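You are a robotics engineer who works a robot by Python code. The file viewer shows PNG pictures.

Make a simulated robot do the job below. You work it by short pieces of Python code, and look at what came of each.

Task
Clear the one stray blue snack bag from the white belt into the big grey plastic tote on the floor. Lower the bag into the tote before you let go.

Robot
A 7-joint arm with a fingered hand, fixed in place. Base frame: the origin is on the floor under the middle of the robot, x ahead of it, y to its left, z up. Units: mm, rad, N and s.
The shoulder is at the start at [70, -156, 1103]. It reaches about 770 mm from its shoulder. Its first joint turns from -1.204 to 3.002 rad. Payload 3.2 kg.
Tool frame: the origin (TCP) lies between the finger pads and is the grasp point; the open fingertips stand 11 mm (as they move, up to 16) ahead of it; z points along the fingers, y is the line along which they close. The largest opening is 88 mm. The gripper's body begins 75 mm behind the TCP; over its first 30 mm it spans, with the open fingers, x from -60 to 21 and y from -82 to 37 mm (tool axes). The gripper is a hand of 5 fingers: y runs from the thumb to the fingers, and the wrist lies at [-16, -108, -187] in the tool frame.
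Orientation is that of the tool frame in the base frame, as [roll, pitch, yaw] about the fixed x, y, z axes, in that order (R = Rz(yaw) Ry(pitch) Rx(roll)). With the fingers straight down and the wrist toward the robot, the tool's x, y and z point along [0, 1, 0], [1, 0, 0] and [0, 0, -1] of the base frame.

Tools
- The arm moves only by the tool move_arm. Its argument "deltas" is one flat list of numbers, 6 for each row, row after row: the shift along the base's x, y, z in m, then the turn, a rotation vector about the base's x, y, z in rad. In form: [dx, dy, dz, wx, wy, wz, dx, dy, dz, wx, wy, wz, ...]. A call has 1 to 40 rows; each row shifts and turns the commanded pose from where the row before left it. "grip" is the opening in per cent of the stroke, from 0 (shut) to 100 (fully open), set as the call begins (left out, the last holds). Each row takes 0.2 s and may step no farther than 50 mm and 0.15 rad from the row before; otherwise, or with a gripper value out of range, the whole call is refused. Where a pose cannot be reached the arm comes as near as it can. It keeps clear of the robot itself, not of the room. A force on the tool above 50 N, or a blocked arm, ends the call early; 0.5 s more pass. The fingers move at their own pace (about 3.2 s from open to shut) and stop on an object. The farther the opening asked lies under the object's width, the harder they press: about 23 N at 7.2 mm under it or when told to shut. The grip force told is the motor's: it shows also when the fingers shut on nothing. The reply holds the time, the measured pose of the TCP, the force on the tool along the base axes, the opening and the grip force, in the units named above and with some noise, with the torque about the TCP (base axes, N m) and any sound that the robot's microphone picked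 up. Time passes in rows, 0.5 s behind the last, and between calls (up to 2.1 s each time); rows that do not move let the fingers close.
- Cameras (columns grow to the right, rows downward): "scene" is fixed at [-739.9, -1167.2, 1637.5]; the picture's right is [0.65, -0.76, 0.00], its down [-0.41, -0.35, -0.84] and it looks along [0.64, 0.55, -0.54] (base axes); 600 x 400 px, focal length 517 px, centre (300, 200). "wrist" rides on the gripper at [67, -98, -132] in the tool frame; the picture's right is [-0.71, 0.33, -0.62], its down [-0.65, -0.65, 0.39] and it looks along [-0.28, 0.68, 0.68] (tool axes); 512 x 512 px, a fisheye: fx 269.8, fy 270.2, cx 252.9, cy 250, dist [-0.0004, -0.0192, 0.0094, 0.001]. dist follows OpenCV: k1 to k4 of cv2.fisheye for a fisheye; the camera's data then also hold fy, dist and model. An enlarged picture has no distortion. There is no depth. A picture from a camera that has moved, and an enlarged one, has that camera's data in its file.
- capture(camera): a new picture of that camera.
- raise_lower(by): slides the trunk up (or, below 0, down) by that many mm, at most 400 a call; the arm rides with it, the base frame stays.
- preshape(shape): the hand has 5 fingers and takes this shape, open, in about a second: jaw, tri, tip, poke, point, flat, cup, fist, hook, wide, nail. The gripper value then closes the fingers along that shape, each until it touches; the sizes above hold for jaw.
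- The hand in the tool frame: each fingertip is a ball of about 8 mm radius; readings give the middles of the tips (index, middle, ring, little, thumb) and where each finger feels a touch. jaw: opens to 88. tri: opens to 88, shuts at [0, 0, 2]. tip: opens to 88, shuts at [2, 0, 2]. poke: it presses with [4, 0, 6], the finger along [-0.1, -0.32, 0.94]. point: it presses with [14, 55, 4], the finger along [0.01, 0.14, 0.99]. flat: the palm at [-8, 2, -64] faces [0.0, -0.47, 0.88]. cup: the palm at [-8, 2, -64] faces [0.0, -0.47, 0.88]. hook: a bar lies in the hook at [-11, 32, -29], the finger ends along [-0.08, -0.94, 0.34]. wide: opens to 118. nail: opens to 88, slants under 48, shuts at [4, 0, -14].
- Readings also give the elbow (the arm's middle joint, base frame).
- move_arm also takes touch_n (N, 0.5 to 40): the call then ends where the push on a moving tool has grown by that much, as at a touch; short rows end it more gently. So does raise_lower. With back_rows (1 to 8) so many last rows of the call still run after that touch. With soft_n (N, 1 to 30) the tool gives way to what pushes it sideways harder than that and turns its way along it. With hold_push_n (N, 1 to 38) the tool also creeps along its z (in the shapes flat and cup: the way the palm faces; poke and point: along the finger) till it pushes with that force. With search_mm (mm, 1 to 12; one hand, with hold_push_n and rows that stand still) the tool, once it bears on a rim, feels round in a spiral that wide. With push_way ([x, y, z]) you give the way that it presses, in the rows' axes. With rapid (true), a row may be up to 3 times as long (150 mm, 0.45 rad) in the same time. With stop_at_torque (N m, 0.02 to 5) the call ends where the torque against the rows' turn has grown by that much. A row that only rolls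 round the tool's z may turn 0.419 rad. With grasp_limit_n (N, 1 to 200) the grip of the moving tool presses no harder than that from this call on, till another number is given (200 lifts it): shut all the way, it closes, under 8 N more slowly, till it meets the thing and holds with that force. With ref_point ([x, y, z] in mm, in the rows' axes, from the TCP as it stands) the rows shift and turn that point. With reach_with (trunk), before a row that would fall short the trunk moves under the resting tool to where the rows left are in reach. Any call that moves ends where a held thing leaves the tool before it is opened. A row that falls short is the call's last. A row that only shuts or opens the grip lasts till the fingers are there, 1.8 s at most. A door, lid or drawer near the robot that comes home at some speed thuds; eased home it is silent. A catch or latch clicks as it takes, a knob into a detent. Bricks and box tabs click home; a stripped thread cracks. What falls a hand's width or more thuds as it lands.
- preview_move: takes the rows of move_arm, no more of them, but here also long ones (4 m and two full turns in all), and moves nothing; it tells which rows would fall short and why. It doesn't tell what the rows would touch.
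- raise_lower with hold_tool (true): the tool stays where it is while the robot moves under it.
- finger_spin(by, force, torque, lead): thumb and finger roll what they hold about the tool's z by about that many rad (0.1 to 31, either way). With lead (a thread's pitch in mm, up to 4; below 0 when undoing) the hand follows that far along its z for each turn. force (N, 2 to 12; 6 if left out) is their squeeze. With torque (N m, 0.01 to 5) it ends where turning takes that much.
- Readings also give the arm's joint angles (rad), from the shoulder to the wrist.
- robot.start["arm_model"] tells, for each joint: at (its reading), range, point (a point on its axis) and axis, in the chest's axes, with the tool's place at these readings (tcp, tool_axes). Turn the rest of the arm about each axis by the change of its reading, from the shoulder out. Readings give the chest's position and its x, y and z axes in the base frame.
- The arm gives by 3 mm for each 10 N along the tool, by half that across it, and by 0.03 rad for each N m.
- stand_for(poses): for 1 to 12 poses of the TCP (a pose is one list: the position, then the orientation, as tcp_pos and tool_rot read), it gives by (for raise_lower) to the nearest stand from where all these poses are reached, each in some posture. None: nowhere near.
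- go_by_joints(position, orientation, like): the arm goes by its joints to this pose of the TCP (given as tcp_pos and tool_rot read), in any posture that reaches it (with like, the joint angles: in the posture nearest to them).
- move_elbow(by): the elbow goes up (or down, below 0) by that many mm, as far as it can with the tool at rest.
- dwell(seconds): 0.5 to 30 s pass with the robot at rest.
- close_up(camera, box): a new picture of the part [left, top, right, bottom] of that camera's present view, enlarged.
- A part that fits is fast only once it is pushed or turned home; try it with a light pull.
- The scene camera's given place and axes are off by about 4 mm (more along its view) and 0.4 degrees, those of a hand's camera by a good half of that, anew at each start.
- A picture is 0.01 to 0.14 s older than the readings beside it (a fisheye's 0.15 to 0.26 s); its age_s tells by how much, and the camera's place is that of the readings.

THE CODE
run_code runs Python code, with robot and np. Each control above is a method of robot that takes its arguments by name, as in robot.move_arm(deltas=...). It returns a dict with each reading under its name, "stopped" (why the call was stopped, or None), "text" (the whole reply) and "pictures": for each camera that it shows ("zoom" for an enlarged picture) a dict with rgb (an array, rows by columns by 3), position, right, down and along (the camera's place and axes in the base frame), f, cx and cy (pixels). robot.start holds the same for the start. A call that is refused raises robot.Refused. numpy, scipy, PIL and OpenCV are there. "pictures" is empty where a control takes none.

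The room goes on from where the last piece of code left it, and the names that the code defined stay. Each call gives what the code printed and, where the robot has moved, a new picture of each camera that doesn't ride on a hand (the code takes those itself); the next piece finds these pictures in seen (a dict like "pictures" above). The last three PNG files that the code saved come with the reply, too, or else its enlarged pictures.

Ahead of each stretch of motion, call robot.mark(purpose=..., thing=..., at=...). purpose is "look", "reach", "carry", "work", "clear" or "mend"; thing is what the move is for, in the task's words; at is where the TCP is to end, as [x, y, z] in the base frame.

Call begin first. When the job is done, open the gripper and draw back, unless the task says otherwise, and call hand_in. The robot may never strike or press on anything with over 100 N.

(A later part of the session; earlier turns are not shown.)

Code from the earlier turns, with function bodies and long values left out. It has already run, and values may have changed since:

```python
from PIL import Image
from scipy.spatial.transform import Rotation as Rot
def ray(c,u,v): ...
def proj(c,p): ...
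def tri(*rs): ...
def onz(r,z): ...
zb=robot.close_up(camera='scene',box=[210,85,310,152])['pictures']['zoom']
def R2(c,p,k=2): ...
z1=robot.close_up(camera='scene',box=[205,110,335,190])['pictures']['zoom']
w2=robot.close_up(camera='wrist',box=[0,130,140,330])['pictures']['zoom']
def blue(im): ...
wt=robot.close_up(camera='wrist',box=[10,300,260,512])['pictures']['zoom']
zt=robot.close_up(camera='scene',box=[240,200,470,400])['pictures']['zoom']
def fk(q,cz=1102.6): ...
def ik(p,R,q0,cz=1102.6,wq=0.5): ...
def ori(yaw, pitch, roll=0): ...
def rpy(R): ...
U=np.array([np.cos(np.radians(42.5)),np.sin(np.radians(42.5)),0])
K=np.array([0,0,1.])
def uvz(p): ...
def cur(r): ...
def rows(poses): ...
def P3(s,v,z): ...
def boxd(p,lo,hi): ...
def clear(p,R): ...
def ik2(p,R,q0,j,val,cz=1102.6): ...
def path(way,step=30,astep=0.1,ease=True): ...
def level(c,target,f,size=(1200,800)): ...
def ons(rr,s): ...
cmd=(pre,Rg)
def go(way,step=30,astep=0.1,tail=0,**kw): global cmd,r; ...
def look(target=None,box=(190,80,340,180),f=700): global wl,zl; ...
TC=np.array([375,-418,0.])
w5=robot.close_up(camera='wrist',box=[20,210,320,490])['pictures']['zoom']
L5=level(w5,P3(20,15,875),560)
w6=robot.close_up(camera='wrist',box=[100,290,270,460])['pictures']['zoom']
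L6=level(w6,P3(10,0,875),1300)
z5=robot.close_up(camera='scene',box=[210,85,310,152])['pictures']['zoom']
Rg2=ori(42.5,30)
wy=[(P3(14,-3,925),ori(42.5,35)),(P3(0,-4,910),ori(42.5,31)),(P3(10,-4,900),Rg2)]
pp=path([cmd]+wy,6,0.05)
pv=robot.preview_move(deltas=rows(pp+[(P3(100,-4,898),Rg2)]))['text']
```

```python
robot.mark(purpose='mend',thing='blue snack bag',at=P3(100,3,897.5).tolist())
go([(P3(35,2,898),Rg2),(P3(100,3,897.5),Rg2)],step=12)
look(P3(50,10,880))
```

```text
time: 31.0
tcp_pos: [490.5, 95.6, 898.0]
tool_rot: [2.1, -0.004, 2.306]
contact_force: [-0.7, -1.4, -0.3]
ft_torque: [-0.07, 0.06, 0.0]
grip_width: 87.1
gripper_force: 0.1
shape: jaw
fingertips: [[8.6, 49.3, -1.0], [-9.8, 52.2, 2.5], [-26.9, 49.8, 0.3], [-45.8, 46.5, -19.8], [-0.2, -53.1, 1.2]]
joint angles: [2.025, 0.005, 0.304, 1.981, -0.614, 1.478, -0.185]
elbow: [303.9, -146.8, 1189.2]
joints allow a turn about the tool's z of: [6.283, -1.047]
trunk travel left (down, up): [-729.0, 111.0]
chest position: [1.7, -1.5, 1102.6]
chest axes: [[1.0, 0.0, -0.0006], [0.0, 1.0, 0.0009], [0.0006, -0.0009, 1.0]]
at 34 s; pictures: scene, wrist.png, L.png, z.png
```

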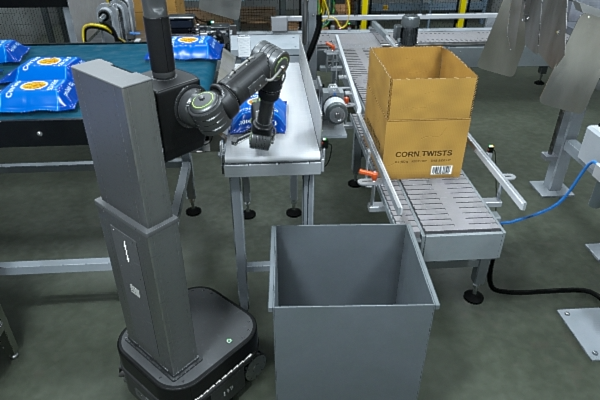

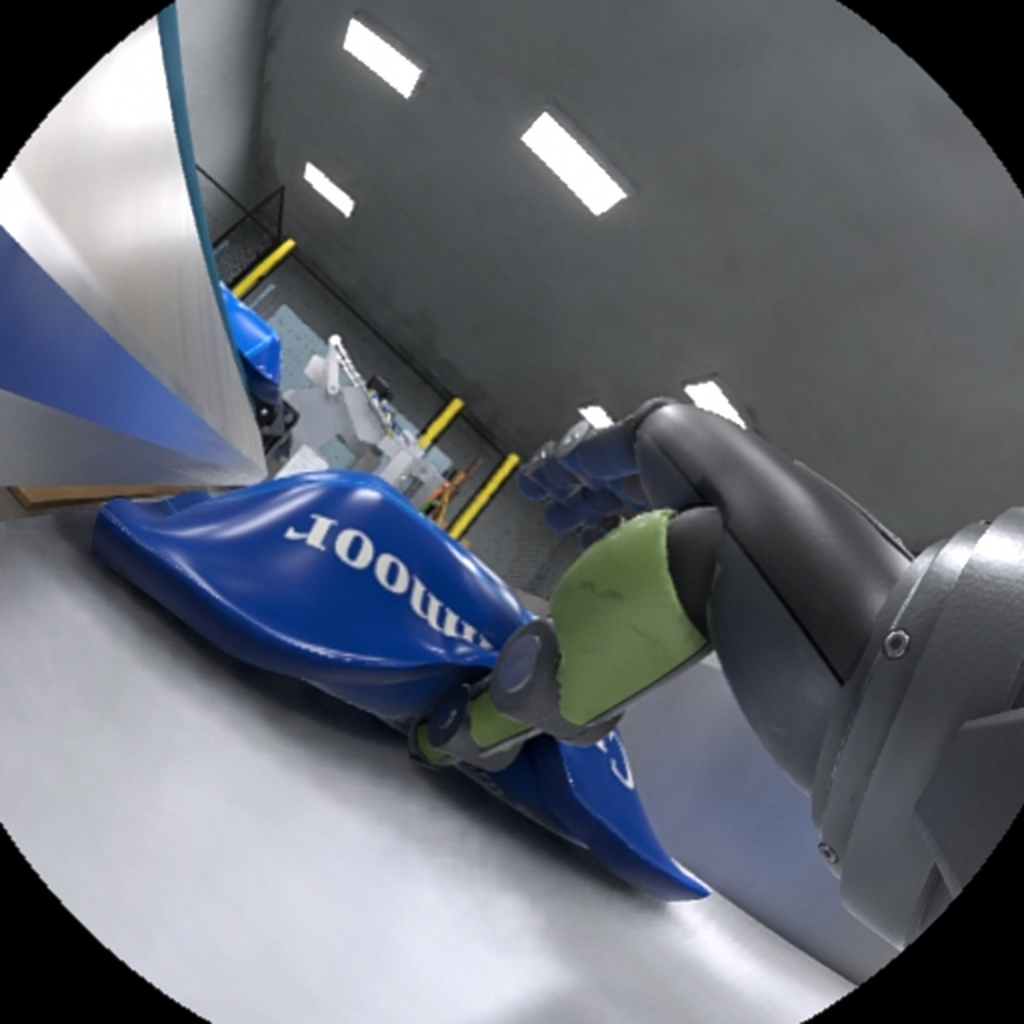

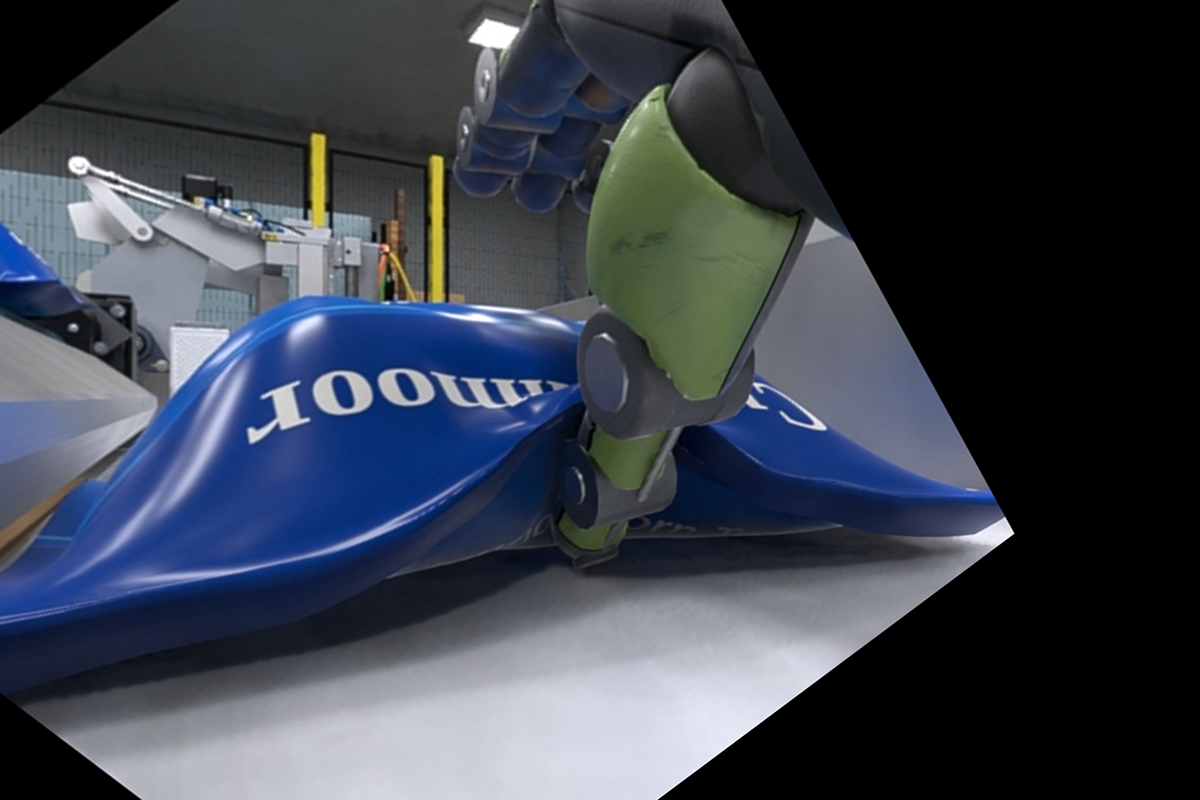

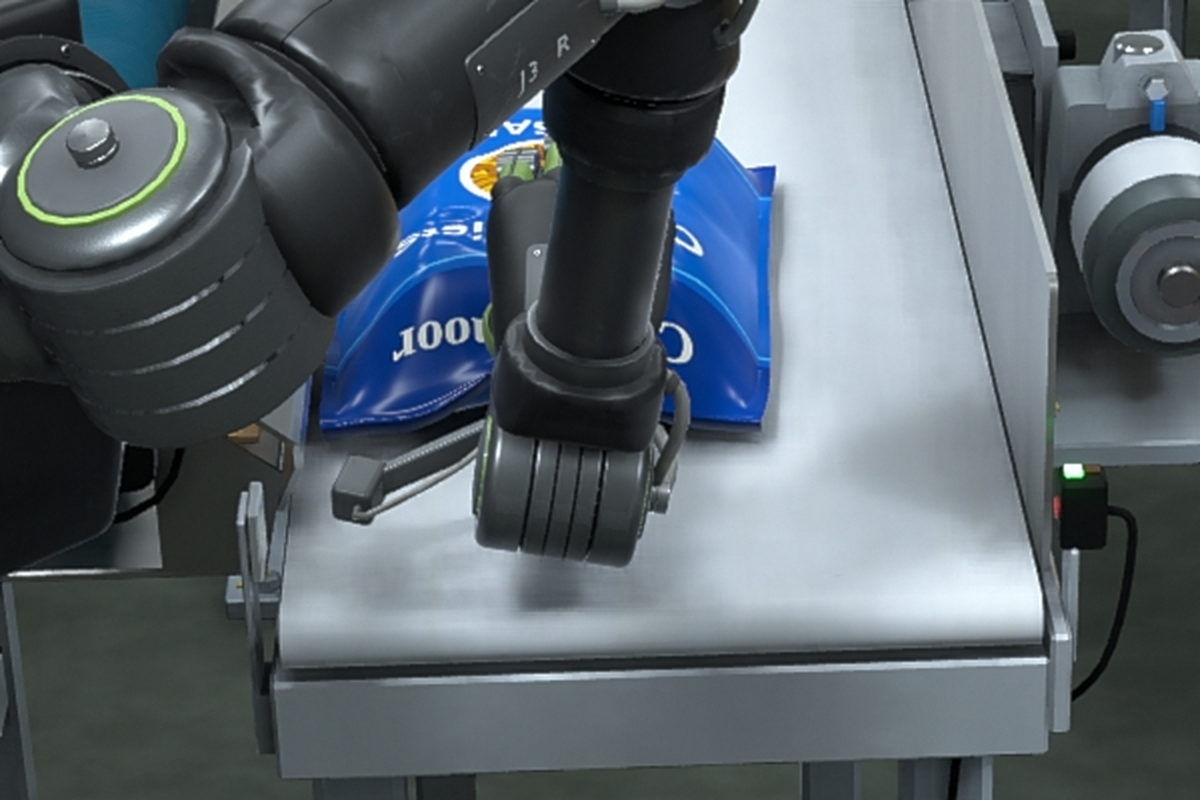

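```python
Rg3=ori(42.5,46);th=np.array([0,-53,1.2])
pg=cmd[0]+cmd[1]@th-Rg3@th+1.5*K+4*U
print(uvz(pg))
robot.mark(purpose='mend',thing='blue snack bag',at=pg.tolist())
go([(pg,Rg3)],step=20,astep=0.14,tail=13,grip=0)
look(P3(90,10,890))
```

```text
[116.   3. 890.]
time: 38.0
tcp_pos: [500.7, 105.6, 890.5]
tool_rot: [2.373, 0.003, 2.31]
contact_force: [0.0, 0.7, 1.4]
mean force: [-0.13, 0.08, 0.49]
ft_torque: [0.05, -0.08, -0.03]
grip_width: 49.9
gripper_force: 22.5
shape: jaw
fingertips: [[9.4, 43.8, 1.7], [-8.5, 10.5, 6.0], [-27.5, 5.8, 0.5], [-44.0, 23.1, -12.4], [-0.5, -43.9, 3.5]]
joint angles: [2.208, -0.026, 0.347, 2.016, -0.494, 1.1, -0.134]
elbow: [284.1, -138.1, 1230.9]
joints allow a turn about the tool's z of: [6.283, -1.222]
trunk travel left (down, up): [-729.0, 111.0]
chest position: [1.7, -1.1, 1102.7]
chest axes: [[1.0, 0.0, -0.0006], [0.0, 1.0, 0.0005], [0.0006, -0.0005, 1.0]]
at 41 s; pictures: scene, wrist.png, L.png, z.png
```

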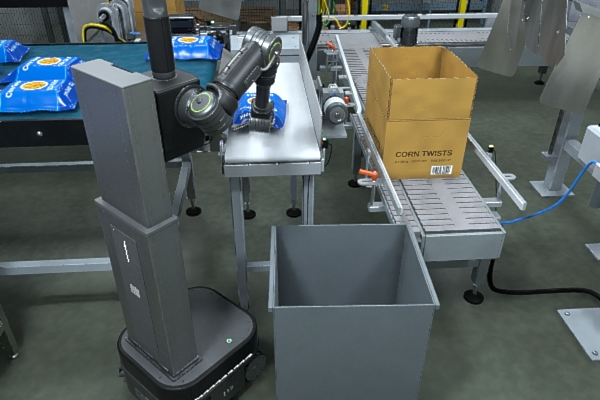

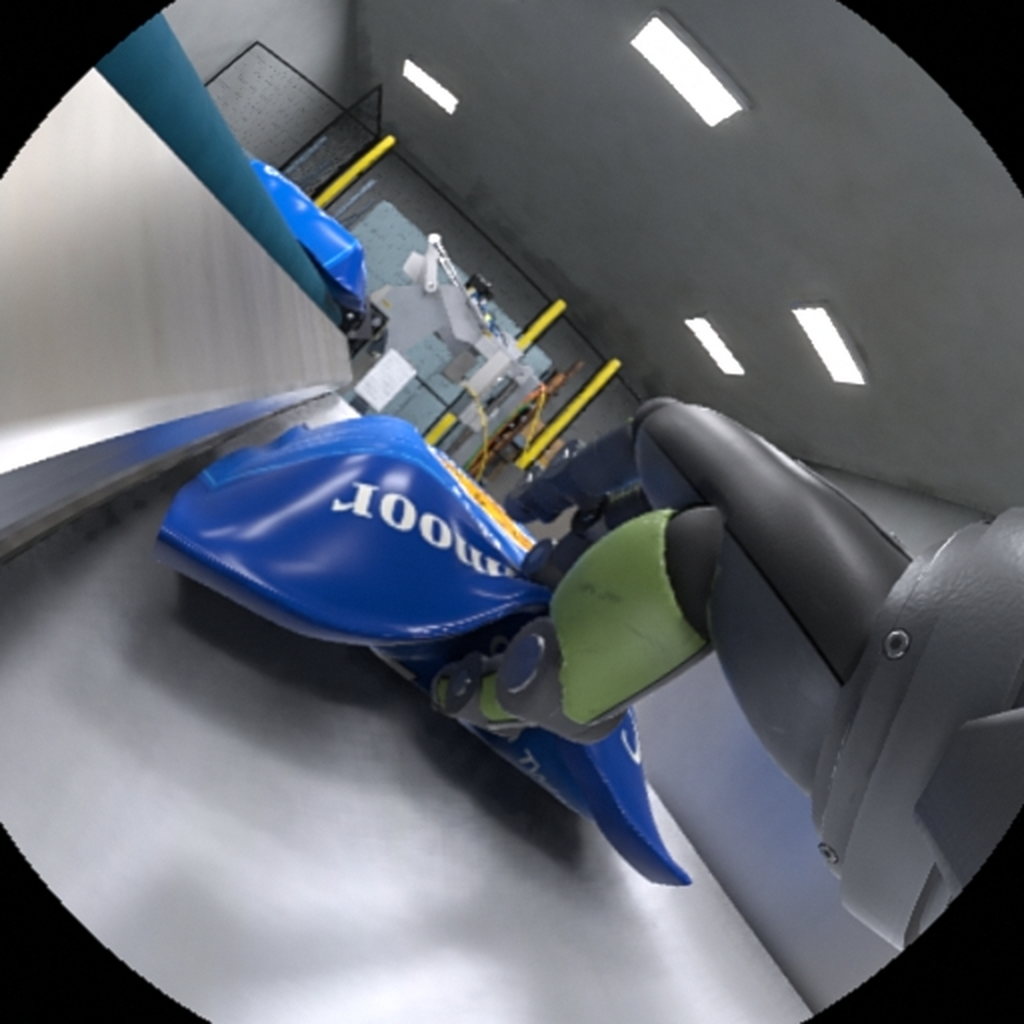

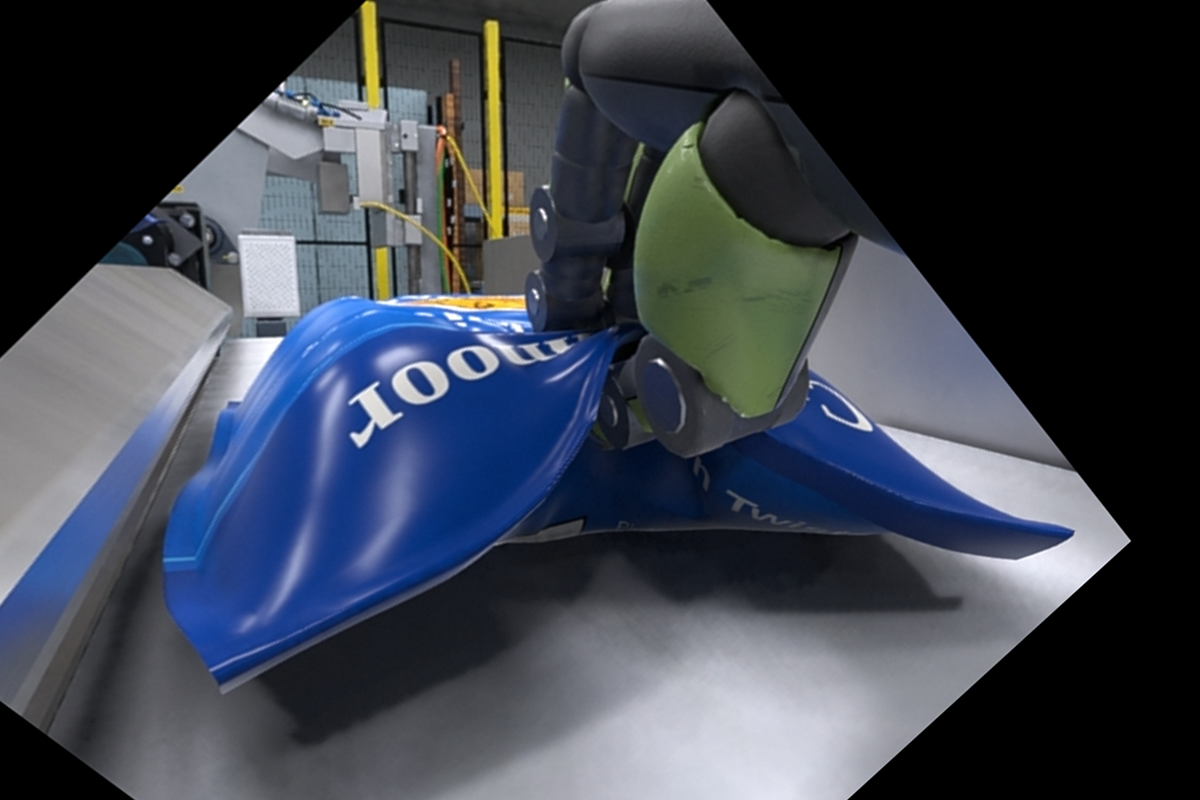

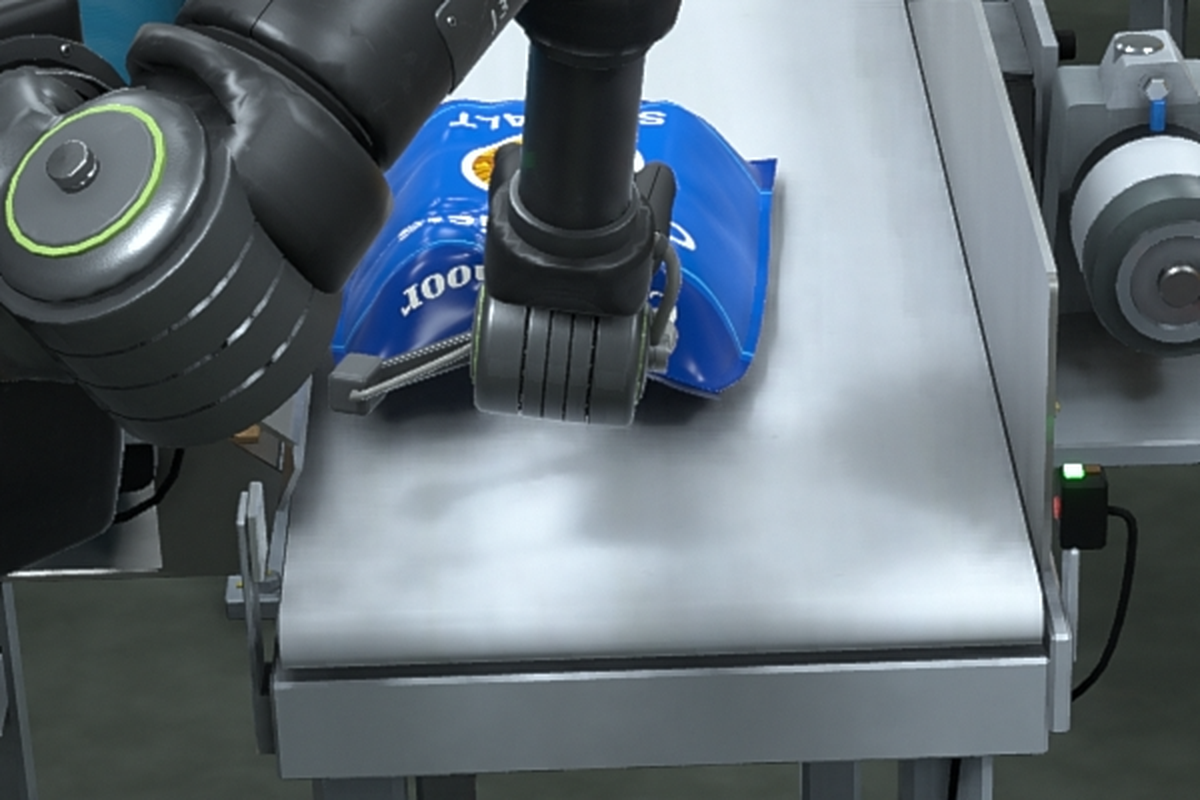

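```python
r=robot.dwell(seconds=0.5);print(r['text'])
look(P3(90,10,890))
wz=robot.close_up(camera='wrist',box=[200,230,320,350])['pictures']['zoom']
Image.fromarray((255*(wz['rgb']/255.)**.55).astype('u1')).resize((1024,1024),Image.LANCZOS).save('L2.png')
```

```text
time: 43.7
tcp_pos: [501.9, 105.1, 889.9]
tool_rot: [2.373, 0.005, 2.308]
contact_force: [1.0, 0.5, 0.0]
mean force: [-0.11, -0.78, 0.06]
ft_torque: [-0.03, -0.09, -0.04]
grip_width: 6.1
gripper_force: 23.4
shape: jaw
fingertips: [[8.4, 14.0, 1.9], [-9.3, 0.6, 3.1], [-27.6, 7.6, -1.3], [-44.1, 2.1, -12.8], [6.1, -11.3, -0.3]]
joint angles: [2.208, -0.026, 0.346, 2.014, -0.494, 1.098, -0.134]
elbow: [284.1, -138.1, 1230.9]
trunk travel left (down, up): [-729.0, 111.0]
chest position: [1.9, -1.3, 1102.7]
chest axes: [[1.0, 0.0, -0.0009], [0.0, 1.0, 0.0006], [0.0009, -0.0006, 1.0]]
at 47 s; pictures: scene, L.png, z.png, L2.png
```

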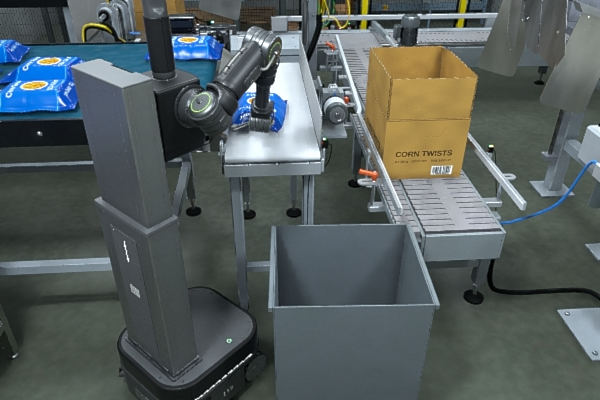

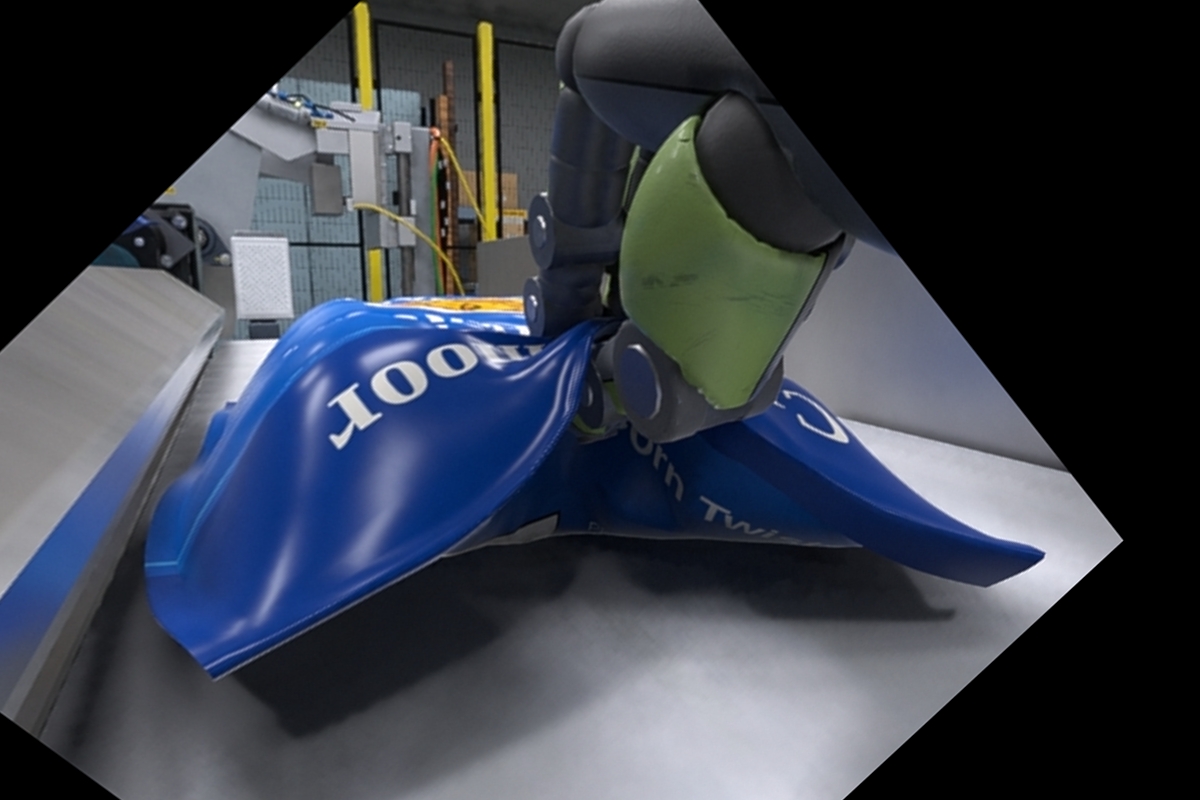

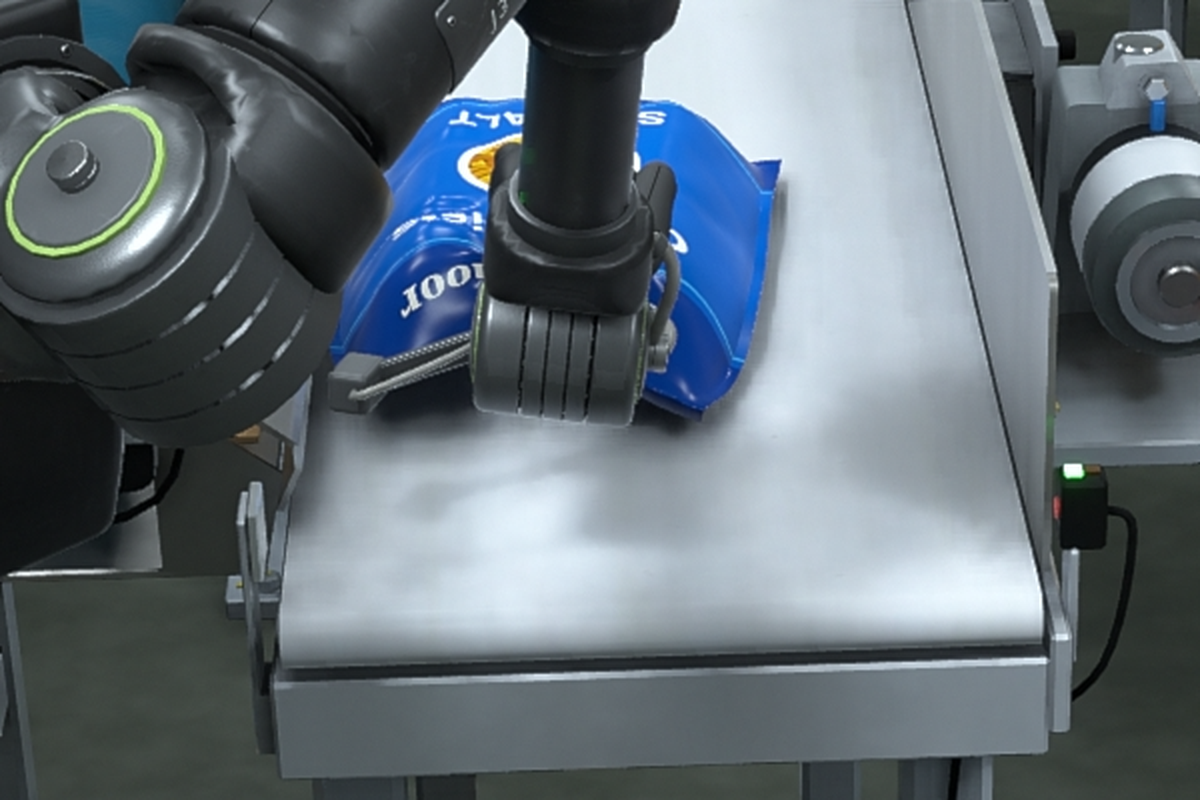

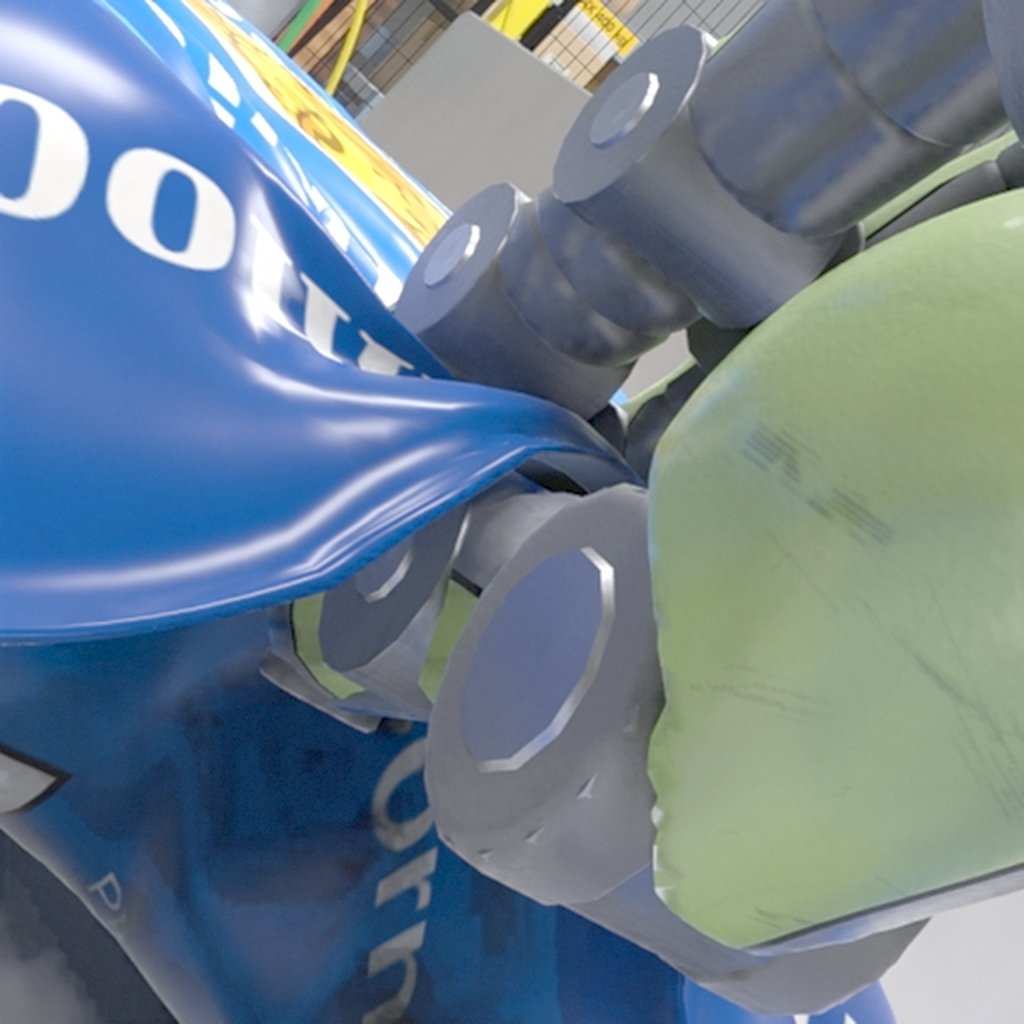

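```python
up=[(P3(150,-15,1030),ori(40,50)),(P3(130,-45,1210),ori(35,58))]
rest=[(P3(-130,-130,1215),ori(15,65)),(TC+1080*K,ori(-20,80)),(TC+720*K,ori(-40,100))]
pv=robot.preview_move(deltas=rows(path([cmd]+up+rest,42,0.14)))['text'].split('\n')[0];print(pv)
if pv.startswith('every'):
    robot.mark(purpose='carry',thing='blue snack bag',at=[375,-418,250])
    go(up,step=18,tail=2)
    look(box=(180,0,390,180))
```

```text
every row is in reach
time: 54.8
tcp_pos: [545.9, 78.6, 1209.1]
tool_rot: [2.581, -0.005, 2.182]
contact_force: [0.4, 0.0, -5.3]
mean force: [0.06, 0.04, -4.61]
ft_torque: [0.03, 0.03, -0.04]
grip_width: 4.9
gripper_force: 22.9
shape: jaw
fingertips: [[6.6, 13.6, 1.9], [-10.2, -1.2, 4.0], [-27.3, 4.8, -1.4], [-44.1, 2.1, -12.8], [8.7, -6.5, -2.1]]
joint angles: [2.918, 0.291, 0.6, 1.717, -0.428, -0.202, 0.065]
elbow: [147.2, -212.8, 1336.4]
joints allow a turn about the tool's z of: [0.0, -1.571]
trunk travel left (down, up): [-729.0, 111.0]
chest position: [1.5, 0.4, 1102.4]
chest axes: [[1.0, 0.0, -0.0012], [0.0, 1.0, 0.0006], [0.0012, -0.0006, 1.0]]
at 57 s; pictures: scene, wrist.png, z.png
```

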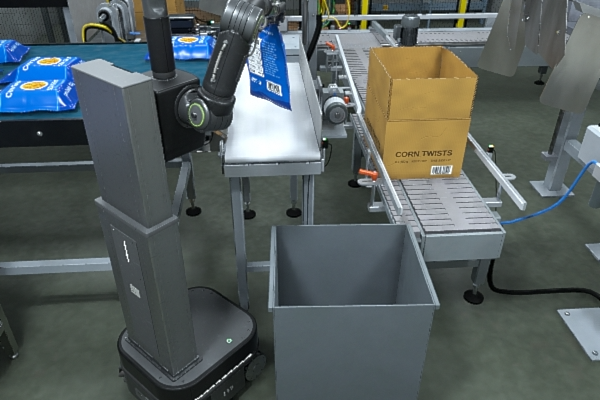

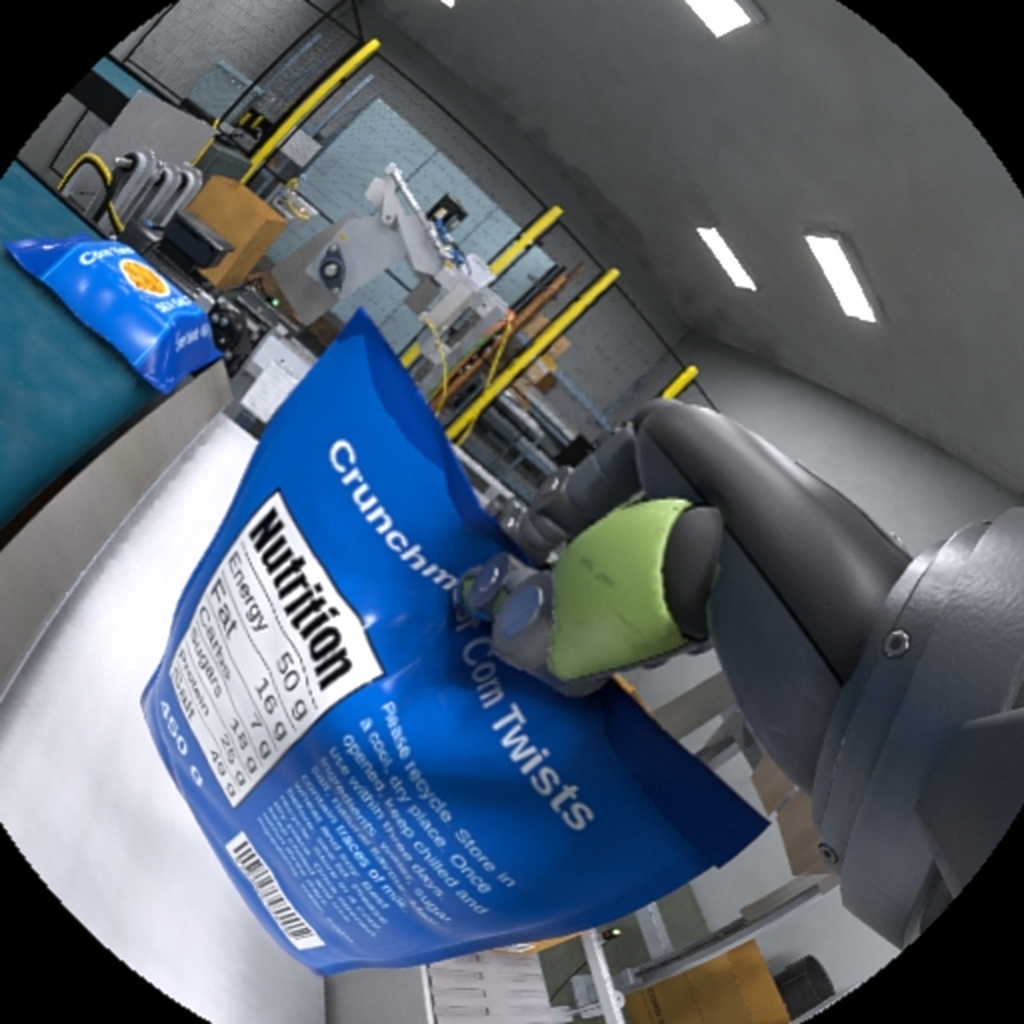

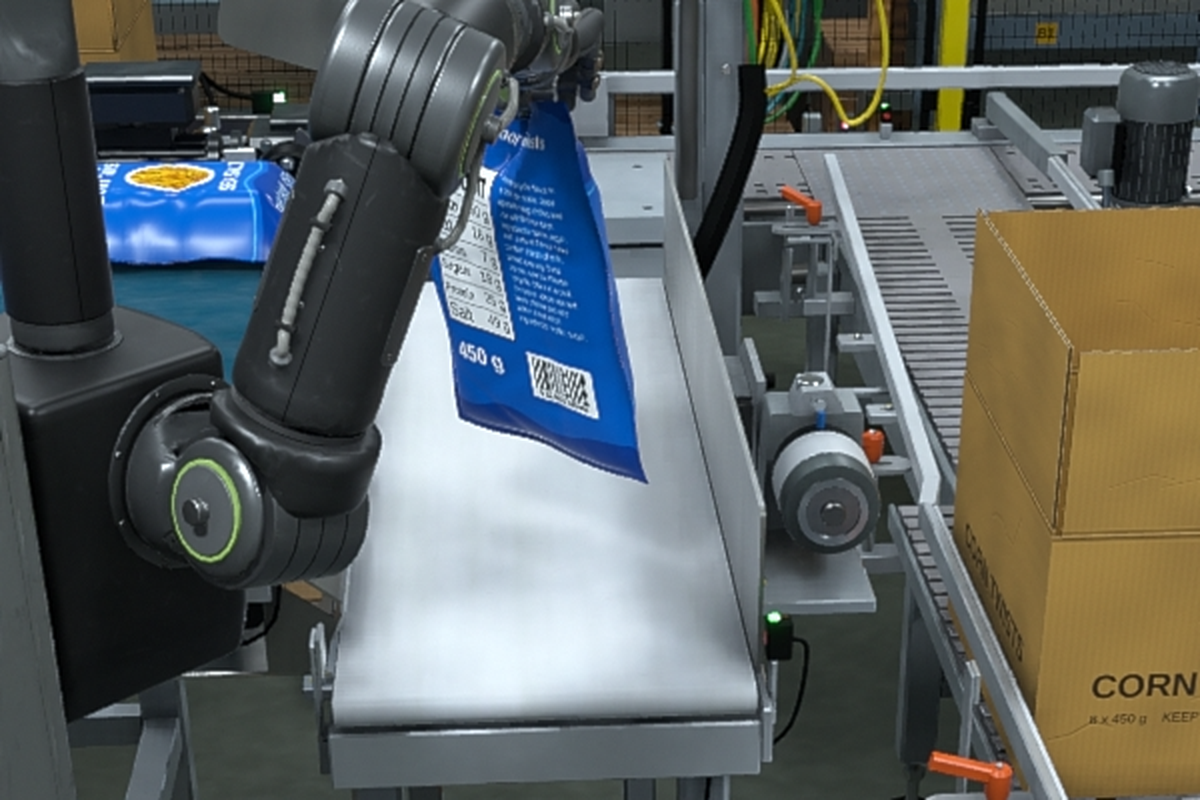

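```python
RAD=np.array([0.665,-0.747,0])
A=TC-35*RAD
wy=[(P3(-90,-90,1218),ori(22,64)),(P3(-240,-190,1200),ori(3,72)),(A+1060*K,ori(-18,82)),(A+765*K,ori(-25,95))]
pp=path([cmd]+wy,27,0.08);print(len(pp))
pv=robot.preview_move(deltas=rows(pp+[(TC+90*RAD+600*K,ori(-25,90))]))['text'].split('\n')[0];print(pv)
if pv.startswith('every'):
    robot.mark(purpose='carry',thing='blue snack bag',at=(TC+90*RAD+200*K).tolist())
    go(wy,27,0.08)
    wl=r['pictures'].get('wrist') or robot.capture(camera='wrist')['pictures']['wrist']
    Image.fromarray(wl['rgb']).resize((1024,1024),Image.LANCZOS).save('wrist.png')
```

```text
36
every row is in reach
time: 60.3
tcp_pos: [534.9, 70.8, 1210.4]
tool_rot: [2.587, -0.004, 2.173]
contact_force: [0.4, 0.0, -0.9]
ft_torque: [0.02, 0.03, -0.02]
grip_width: 0.1
gripper_force: 3.3
shape: jaw
fingertips: [[7.7, 6.8, 0.6], [-10.1, 2.3, 3.8], [-27.1, 4.2, 0.0], [-43.8, 6.5, -11.9], [0.2, -5.3, 1.8]]
joint angles: [2.953, 0.337, 0.602, 1.772, -0.545, -0.218, 0.168]
elbow: [137.9, -224.7, 1335.7]
joints allow a turn about the tool's z of: [0.0, -1.571]
trunk travel left (down, up): [-729.0, 111.0]
chest position: [1.0, 0.5, 1102.5]
chest axes: [[1.0, 0.0, -0.0008], [0.0, 1.0, 0.0005], [0.0008, -0.0005, 1.0]]
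stopped in row 2: the held thing left the tool; the commanded pose is now the measured one
at 60 s; pictures: scene, wrist.png
```

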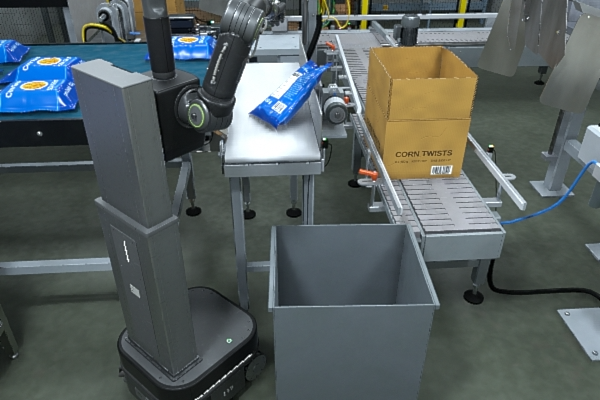

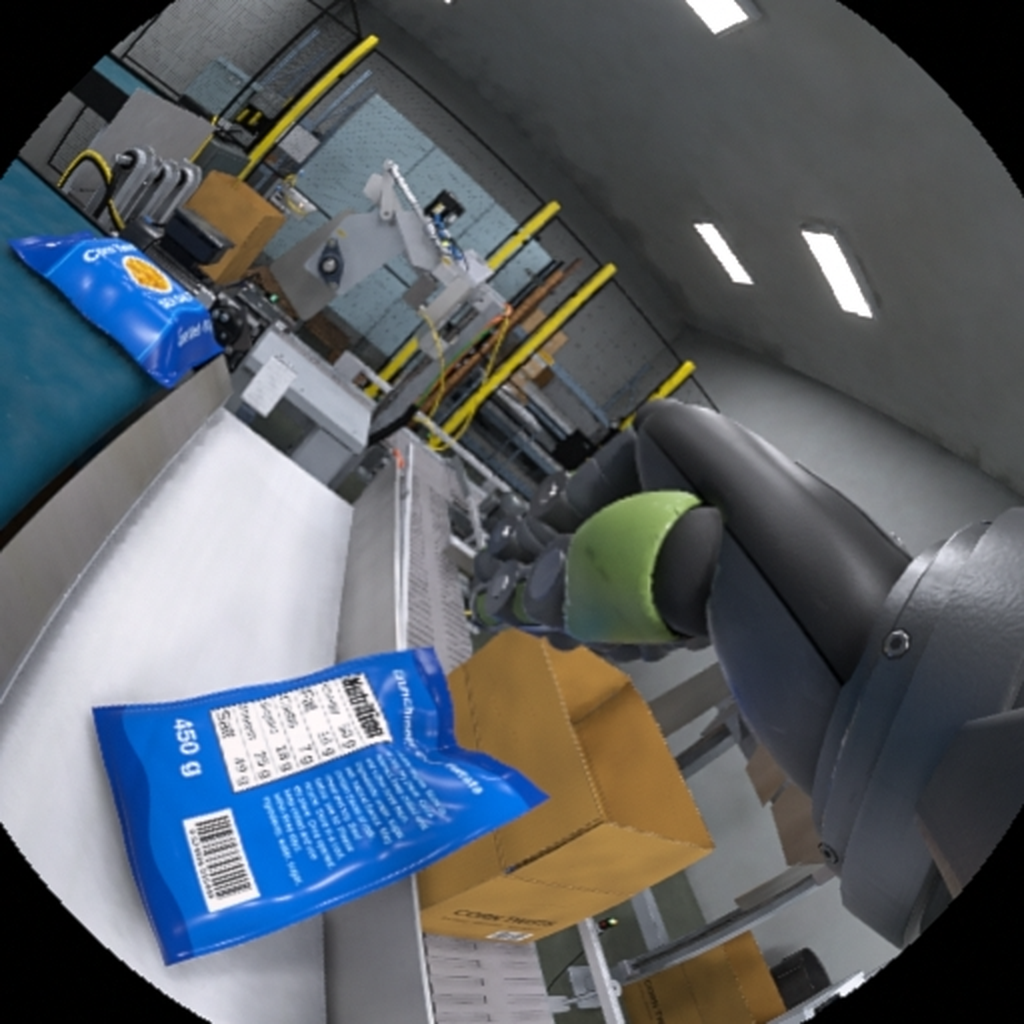

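```python
wl=robot.capture(camera='wrist')['pictures']['wrist']
Image.fromarray(wl['rgb']).resize((1024,1024),Image.LANCZOS).save('wrist.png')
w7=robot.close_up(camera='wrist',box=[30,290,290,500])['pictures']['zoom']
Image.fromarray(w7['rgb']).resize((1024,1024),Image.LANCZOS).save('w7.png')
z7=robot.close_up(camera='scene',box=[220,50,350,140])['pictures']['zoom']
Image.fromarray(z7['rgb']).resize((1200,800),Image.LANCZOS).save('z.png')
```

```text
at 60 s; pictures: wrist.png, w7.png, z.png
```

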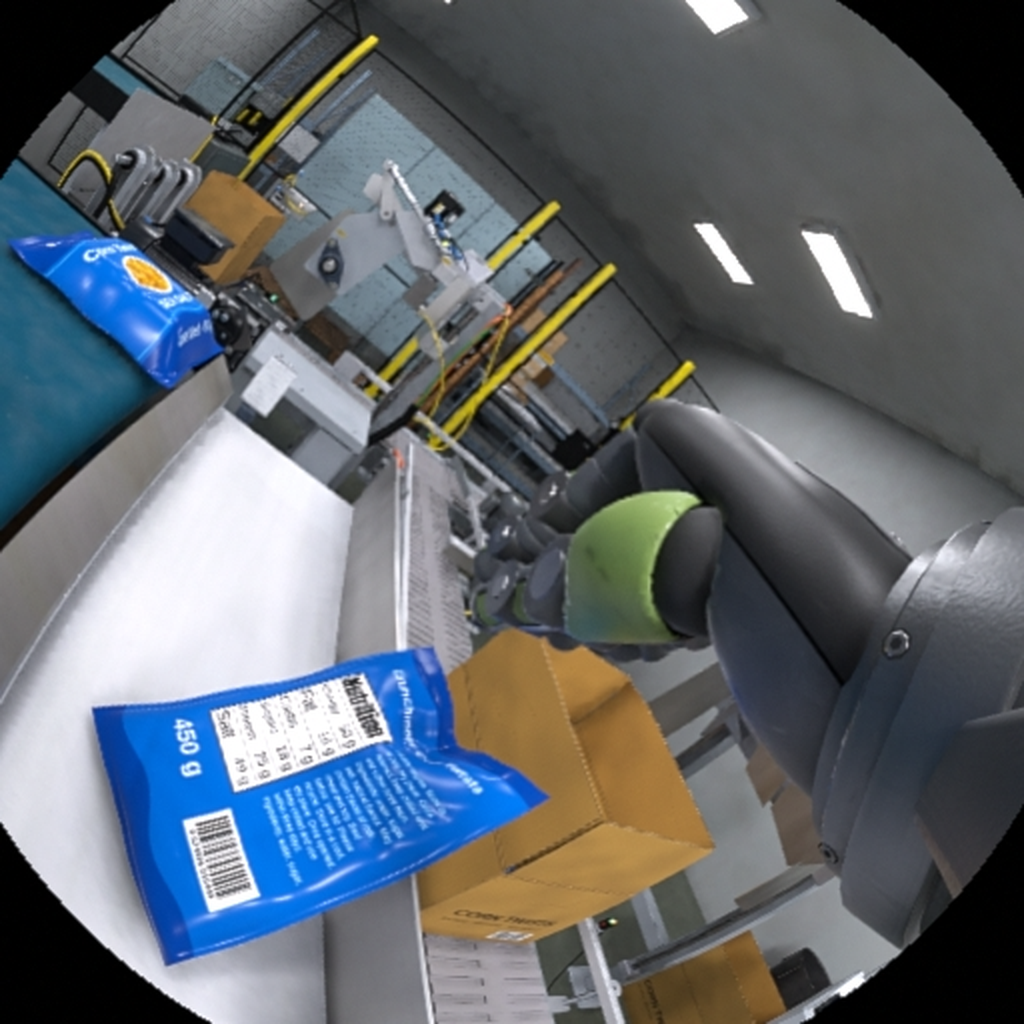

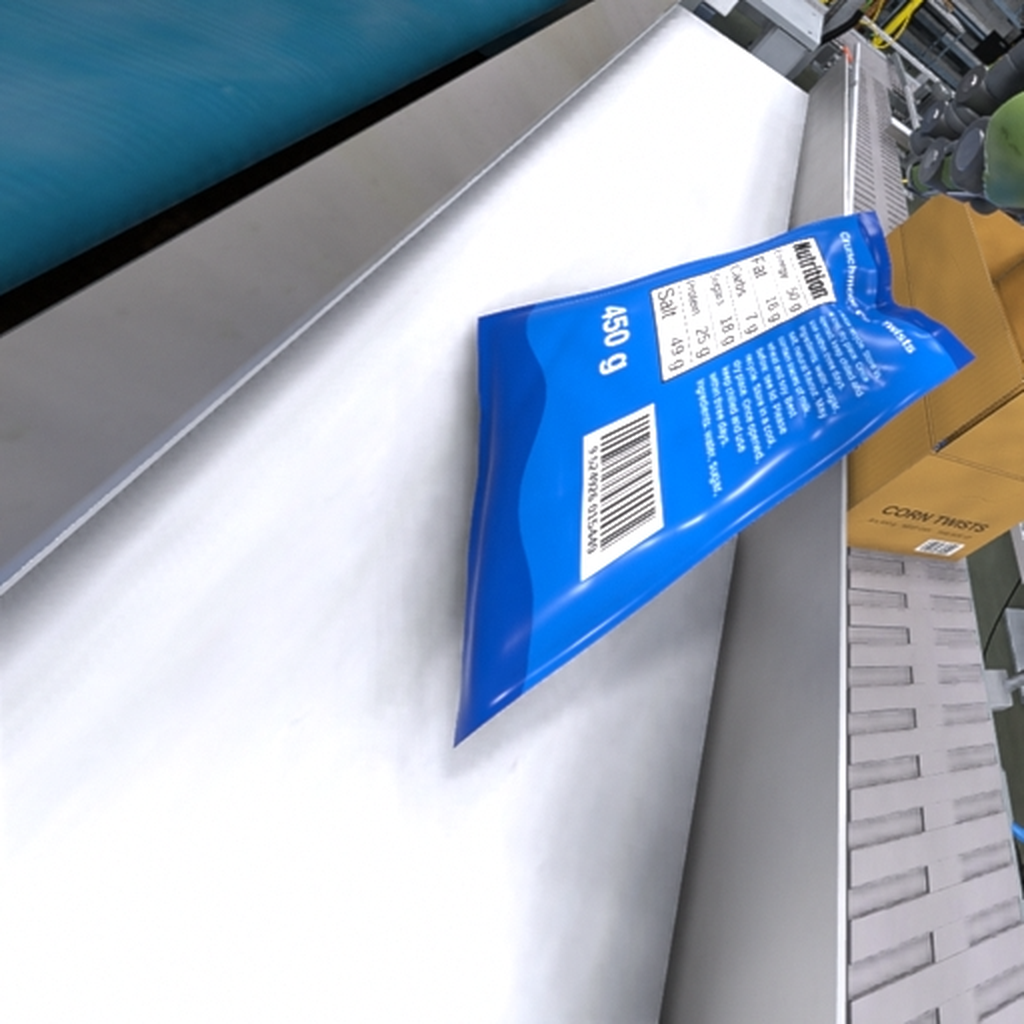

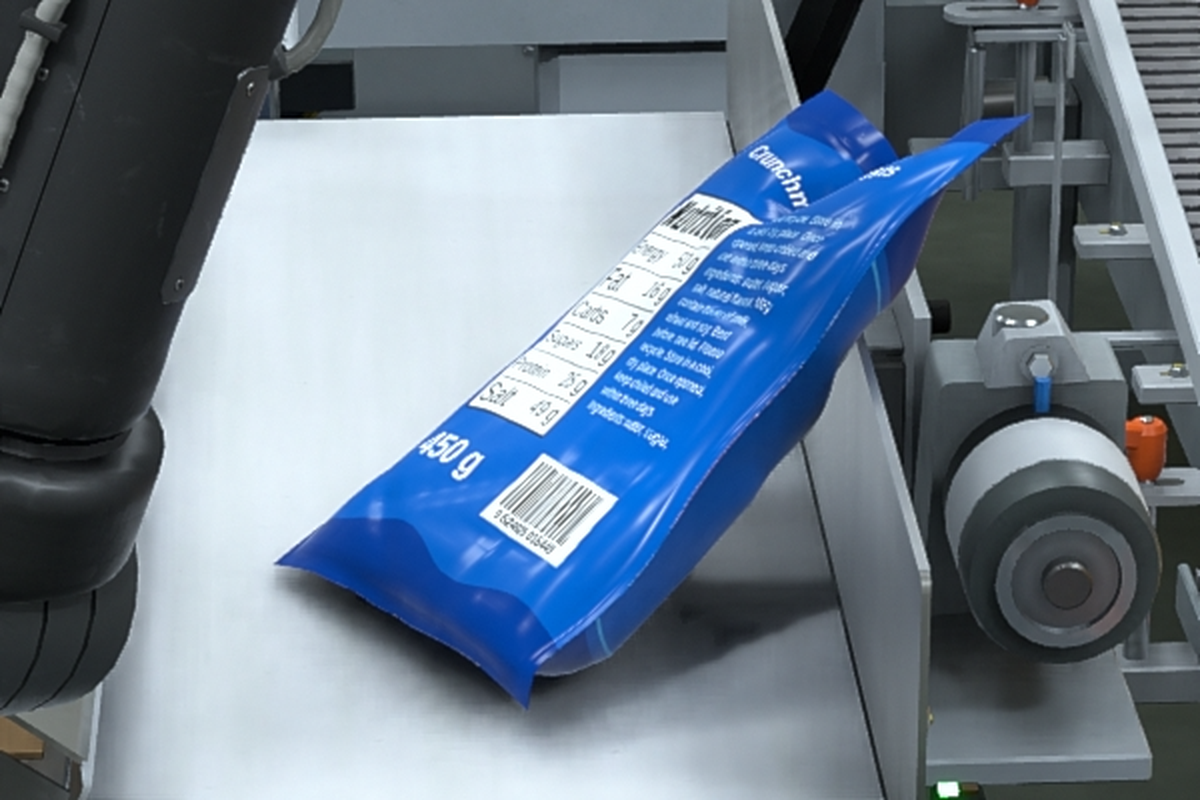

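```python
# scene camera correction from wrist-only triangulated points
kp=[(P3(-9,-109,857),R2(zb,(937,625))),(P3(34,-1,871),R2(zb,(573,523))),(P3(73,-26,894),R2(zb,(655,396)))]
da=np.mean([k[1][1] for k in kp],0);db=np.mean([(k[0]-k[1][0])/np.linalg.norm(k[0]-k[1][0]) for k in kp],0)
CR=Rot.from_rotvec(np.cross(da/np.linalg.norm(da),db/np.linalg.norm(db)));print(np.degrees(CR.magnitude()))
def RS(c,p,k=2):
    o,d=R2(c,p,k);return o,CR.apply(d)
B={}
for n,a,b in [('low far',(276,562),(478,317)),('low near',(528,710),(454,748)),('up near',(1029,115),(975,357)),('up far',(828,90),(875,211)),
 ('bar1',(543,454),(653,404)),('bar2',(618,498),(663,527)),('bar3',(557,567),(581,580)),('bar4',(480,515),(585,436)),('nut1',(469,404),(652,290)),('nut2',(542,436),(663,382)),('nut3',(762,222),(836,301)),('nut4',(697,192),(815,237)),('wave near',(556,645),(527,685))]:
    t=tri(RS(z7,a),R2(w7,b));B[n]=t[0];print(n,uvz(t[0]),t[1])
for n,a,b in [('fl',(286,104),(447,215)),('fr',(805,99),(925,145)),('nr',(914,418),(982,474)),('nl',(280,428),(337,985))]:
    t=tri(RS(zt,a),R2(wt,b));print('tote',n,t,uvz(t[0]))
for n,a,b in [('plate corner',(1068,512),(838,803)),('led',(1101,297),(929,659)),('wall top',(1076,72),(961,478))]:
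    t=tri(RS(z1,a),R2(w2,b));print(n,uvz(t[0]),t[1])
# near long seam
seam=[(454,748),(525,694),(600,640),(670,588),(740,535),(800,489),(850,453),(900,413),(975,357)]
sx=np.arange(454,975,2);sy=np.interp(sx,*np.array(seam).T)
for a in [(610,605),(650,560),(690,497),(740,430),(800,362),(850,290),(890,235),(940,190)]:
    t=min((tri(RS(z7,a),R2(w7,b)) for b in zip(sx,sy)),key=lambda t:t[1][0]);print('seam',a,uvz(t[0]),t[1])
```

```text
0.3110229804160635
low far [235.  45. 846.] [1.6, 1.6]
low near [ 52. -68. 858.] [0.8, 0.8]
up near [ 205. -279. 1052.] [0.5, 0.5]
up far [ 378. -205. 1009.] [0.7, 0.7]
bar1 [174. -75. 919.] [0.9, 0.9]
bar2 [ 113. -106.  924.] [0.8, 0.8]
bar3 [ 95. -80. 901.] [1.2, 1.2]
bar4 [157. -48. 899.] [0.7, 0.7]
nut1 [258. -42. 909.] [1.0, 1.0]
nut2 [187. -75. 922.] [0.7, 0.7]
nut3 [ 252. -170.  992.] [0.8, 0.8]
nut4 [ 322. -145.  982.] [0.2, 0.2]
wave near [ 65. -81. 880.] [0.2, 0.2]
tote fl (array([ 370.8, -102.2,  557.9]), [0.5, 0.5]) [-122.  -62.  558.]
tote fr (array([ 683.8, -454. ,  557.9]), [0.6, 0.6]) [-129. -533.  558.]
tote nr (array([ 383.6, -727.9,  552.7]), [0.4, 0.4]) [-535. -532.  553.]
tote nl (array([  63.8, -380.5,  557.5]), [0.0, 0.0]) [-537.  -60.  558.]
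plate corner [-115. -215.  813.] [1.8, 1.8]
led [ -84. -229.  885.] [0.0, 0.0]
wall top [ -58. -220.  962.] [0.2, 0.2]
seam (610, 605) [  77. -103.  892.] [0.1, 0.1]
seam (650, 560) [  88. -119.  907.] [0.2, 0.2]
seam (690, 497) [ 100. -136.  929.] [0.3, 0.3]
seam (740, 430) [ 116. -157.  951.] [0.3, 0.3]
seam (800, 362) [ 134. -182.  973.] [0.3, 0.3]
seam (850, 290) [ 149. -203.  998.] [0.1, 0.1]
seam (890, 235) [ 163. -220. 1017.] [0.4, 0.4]
seam (940, 190) [ 178. -241. 1030.] [0.2, 0.2]
at 60 s; pictures: none, as the robot has not moved
```

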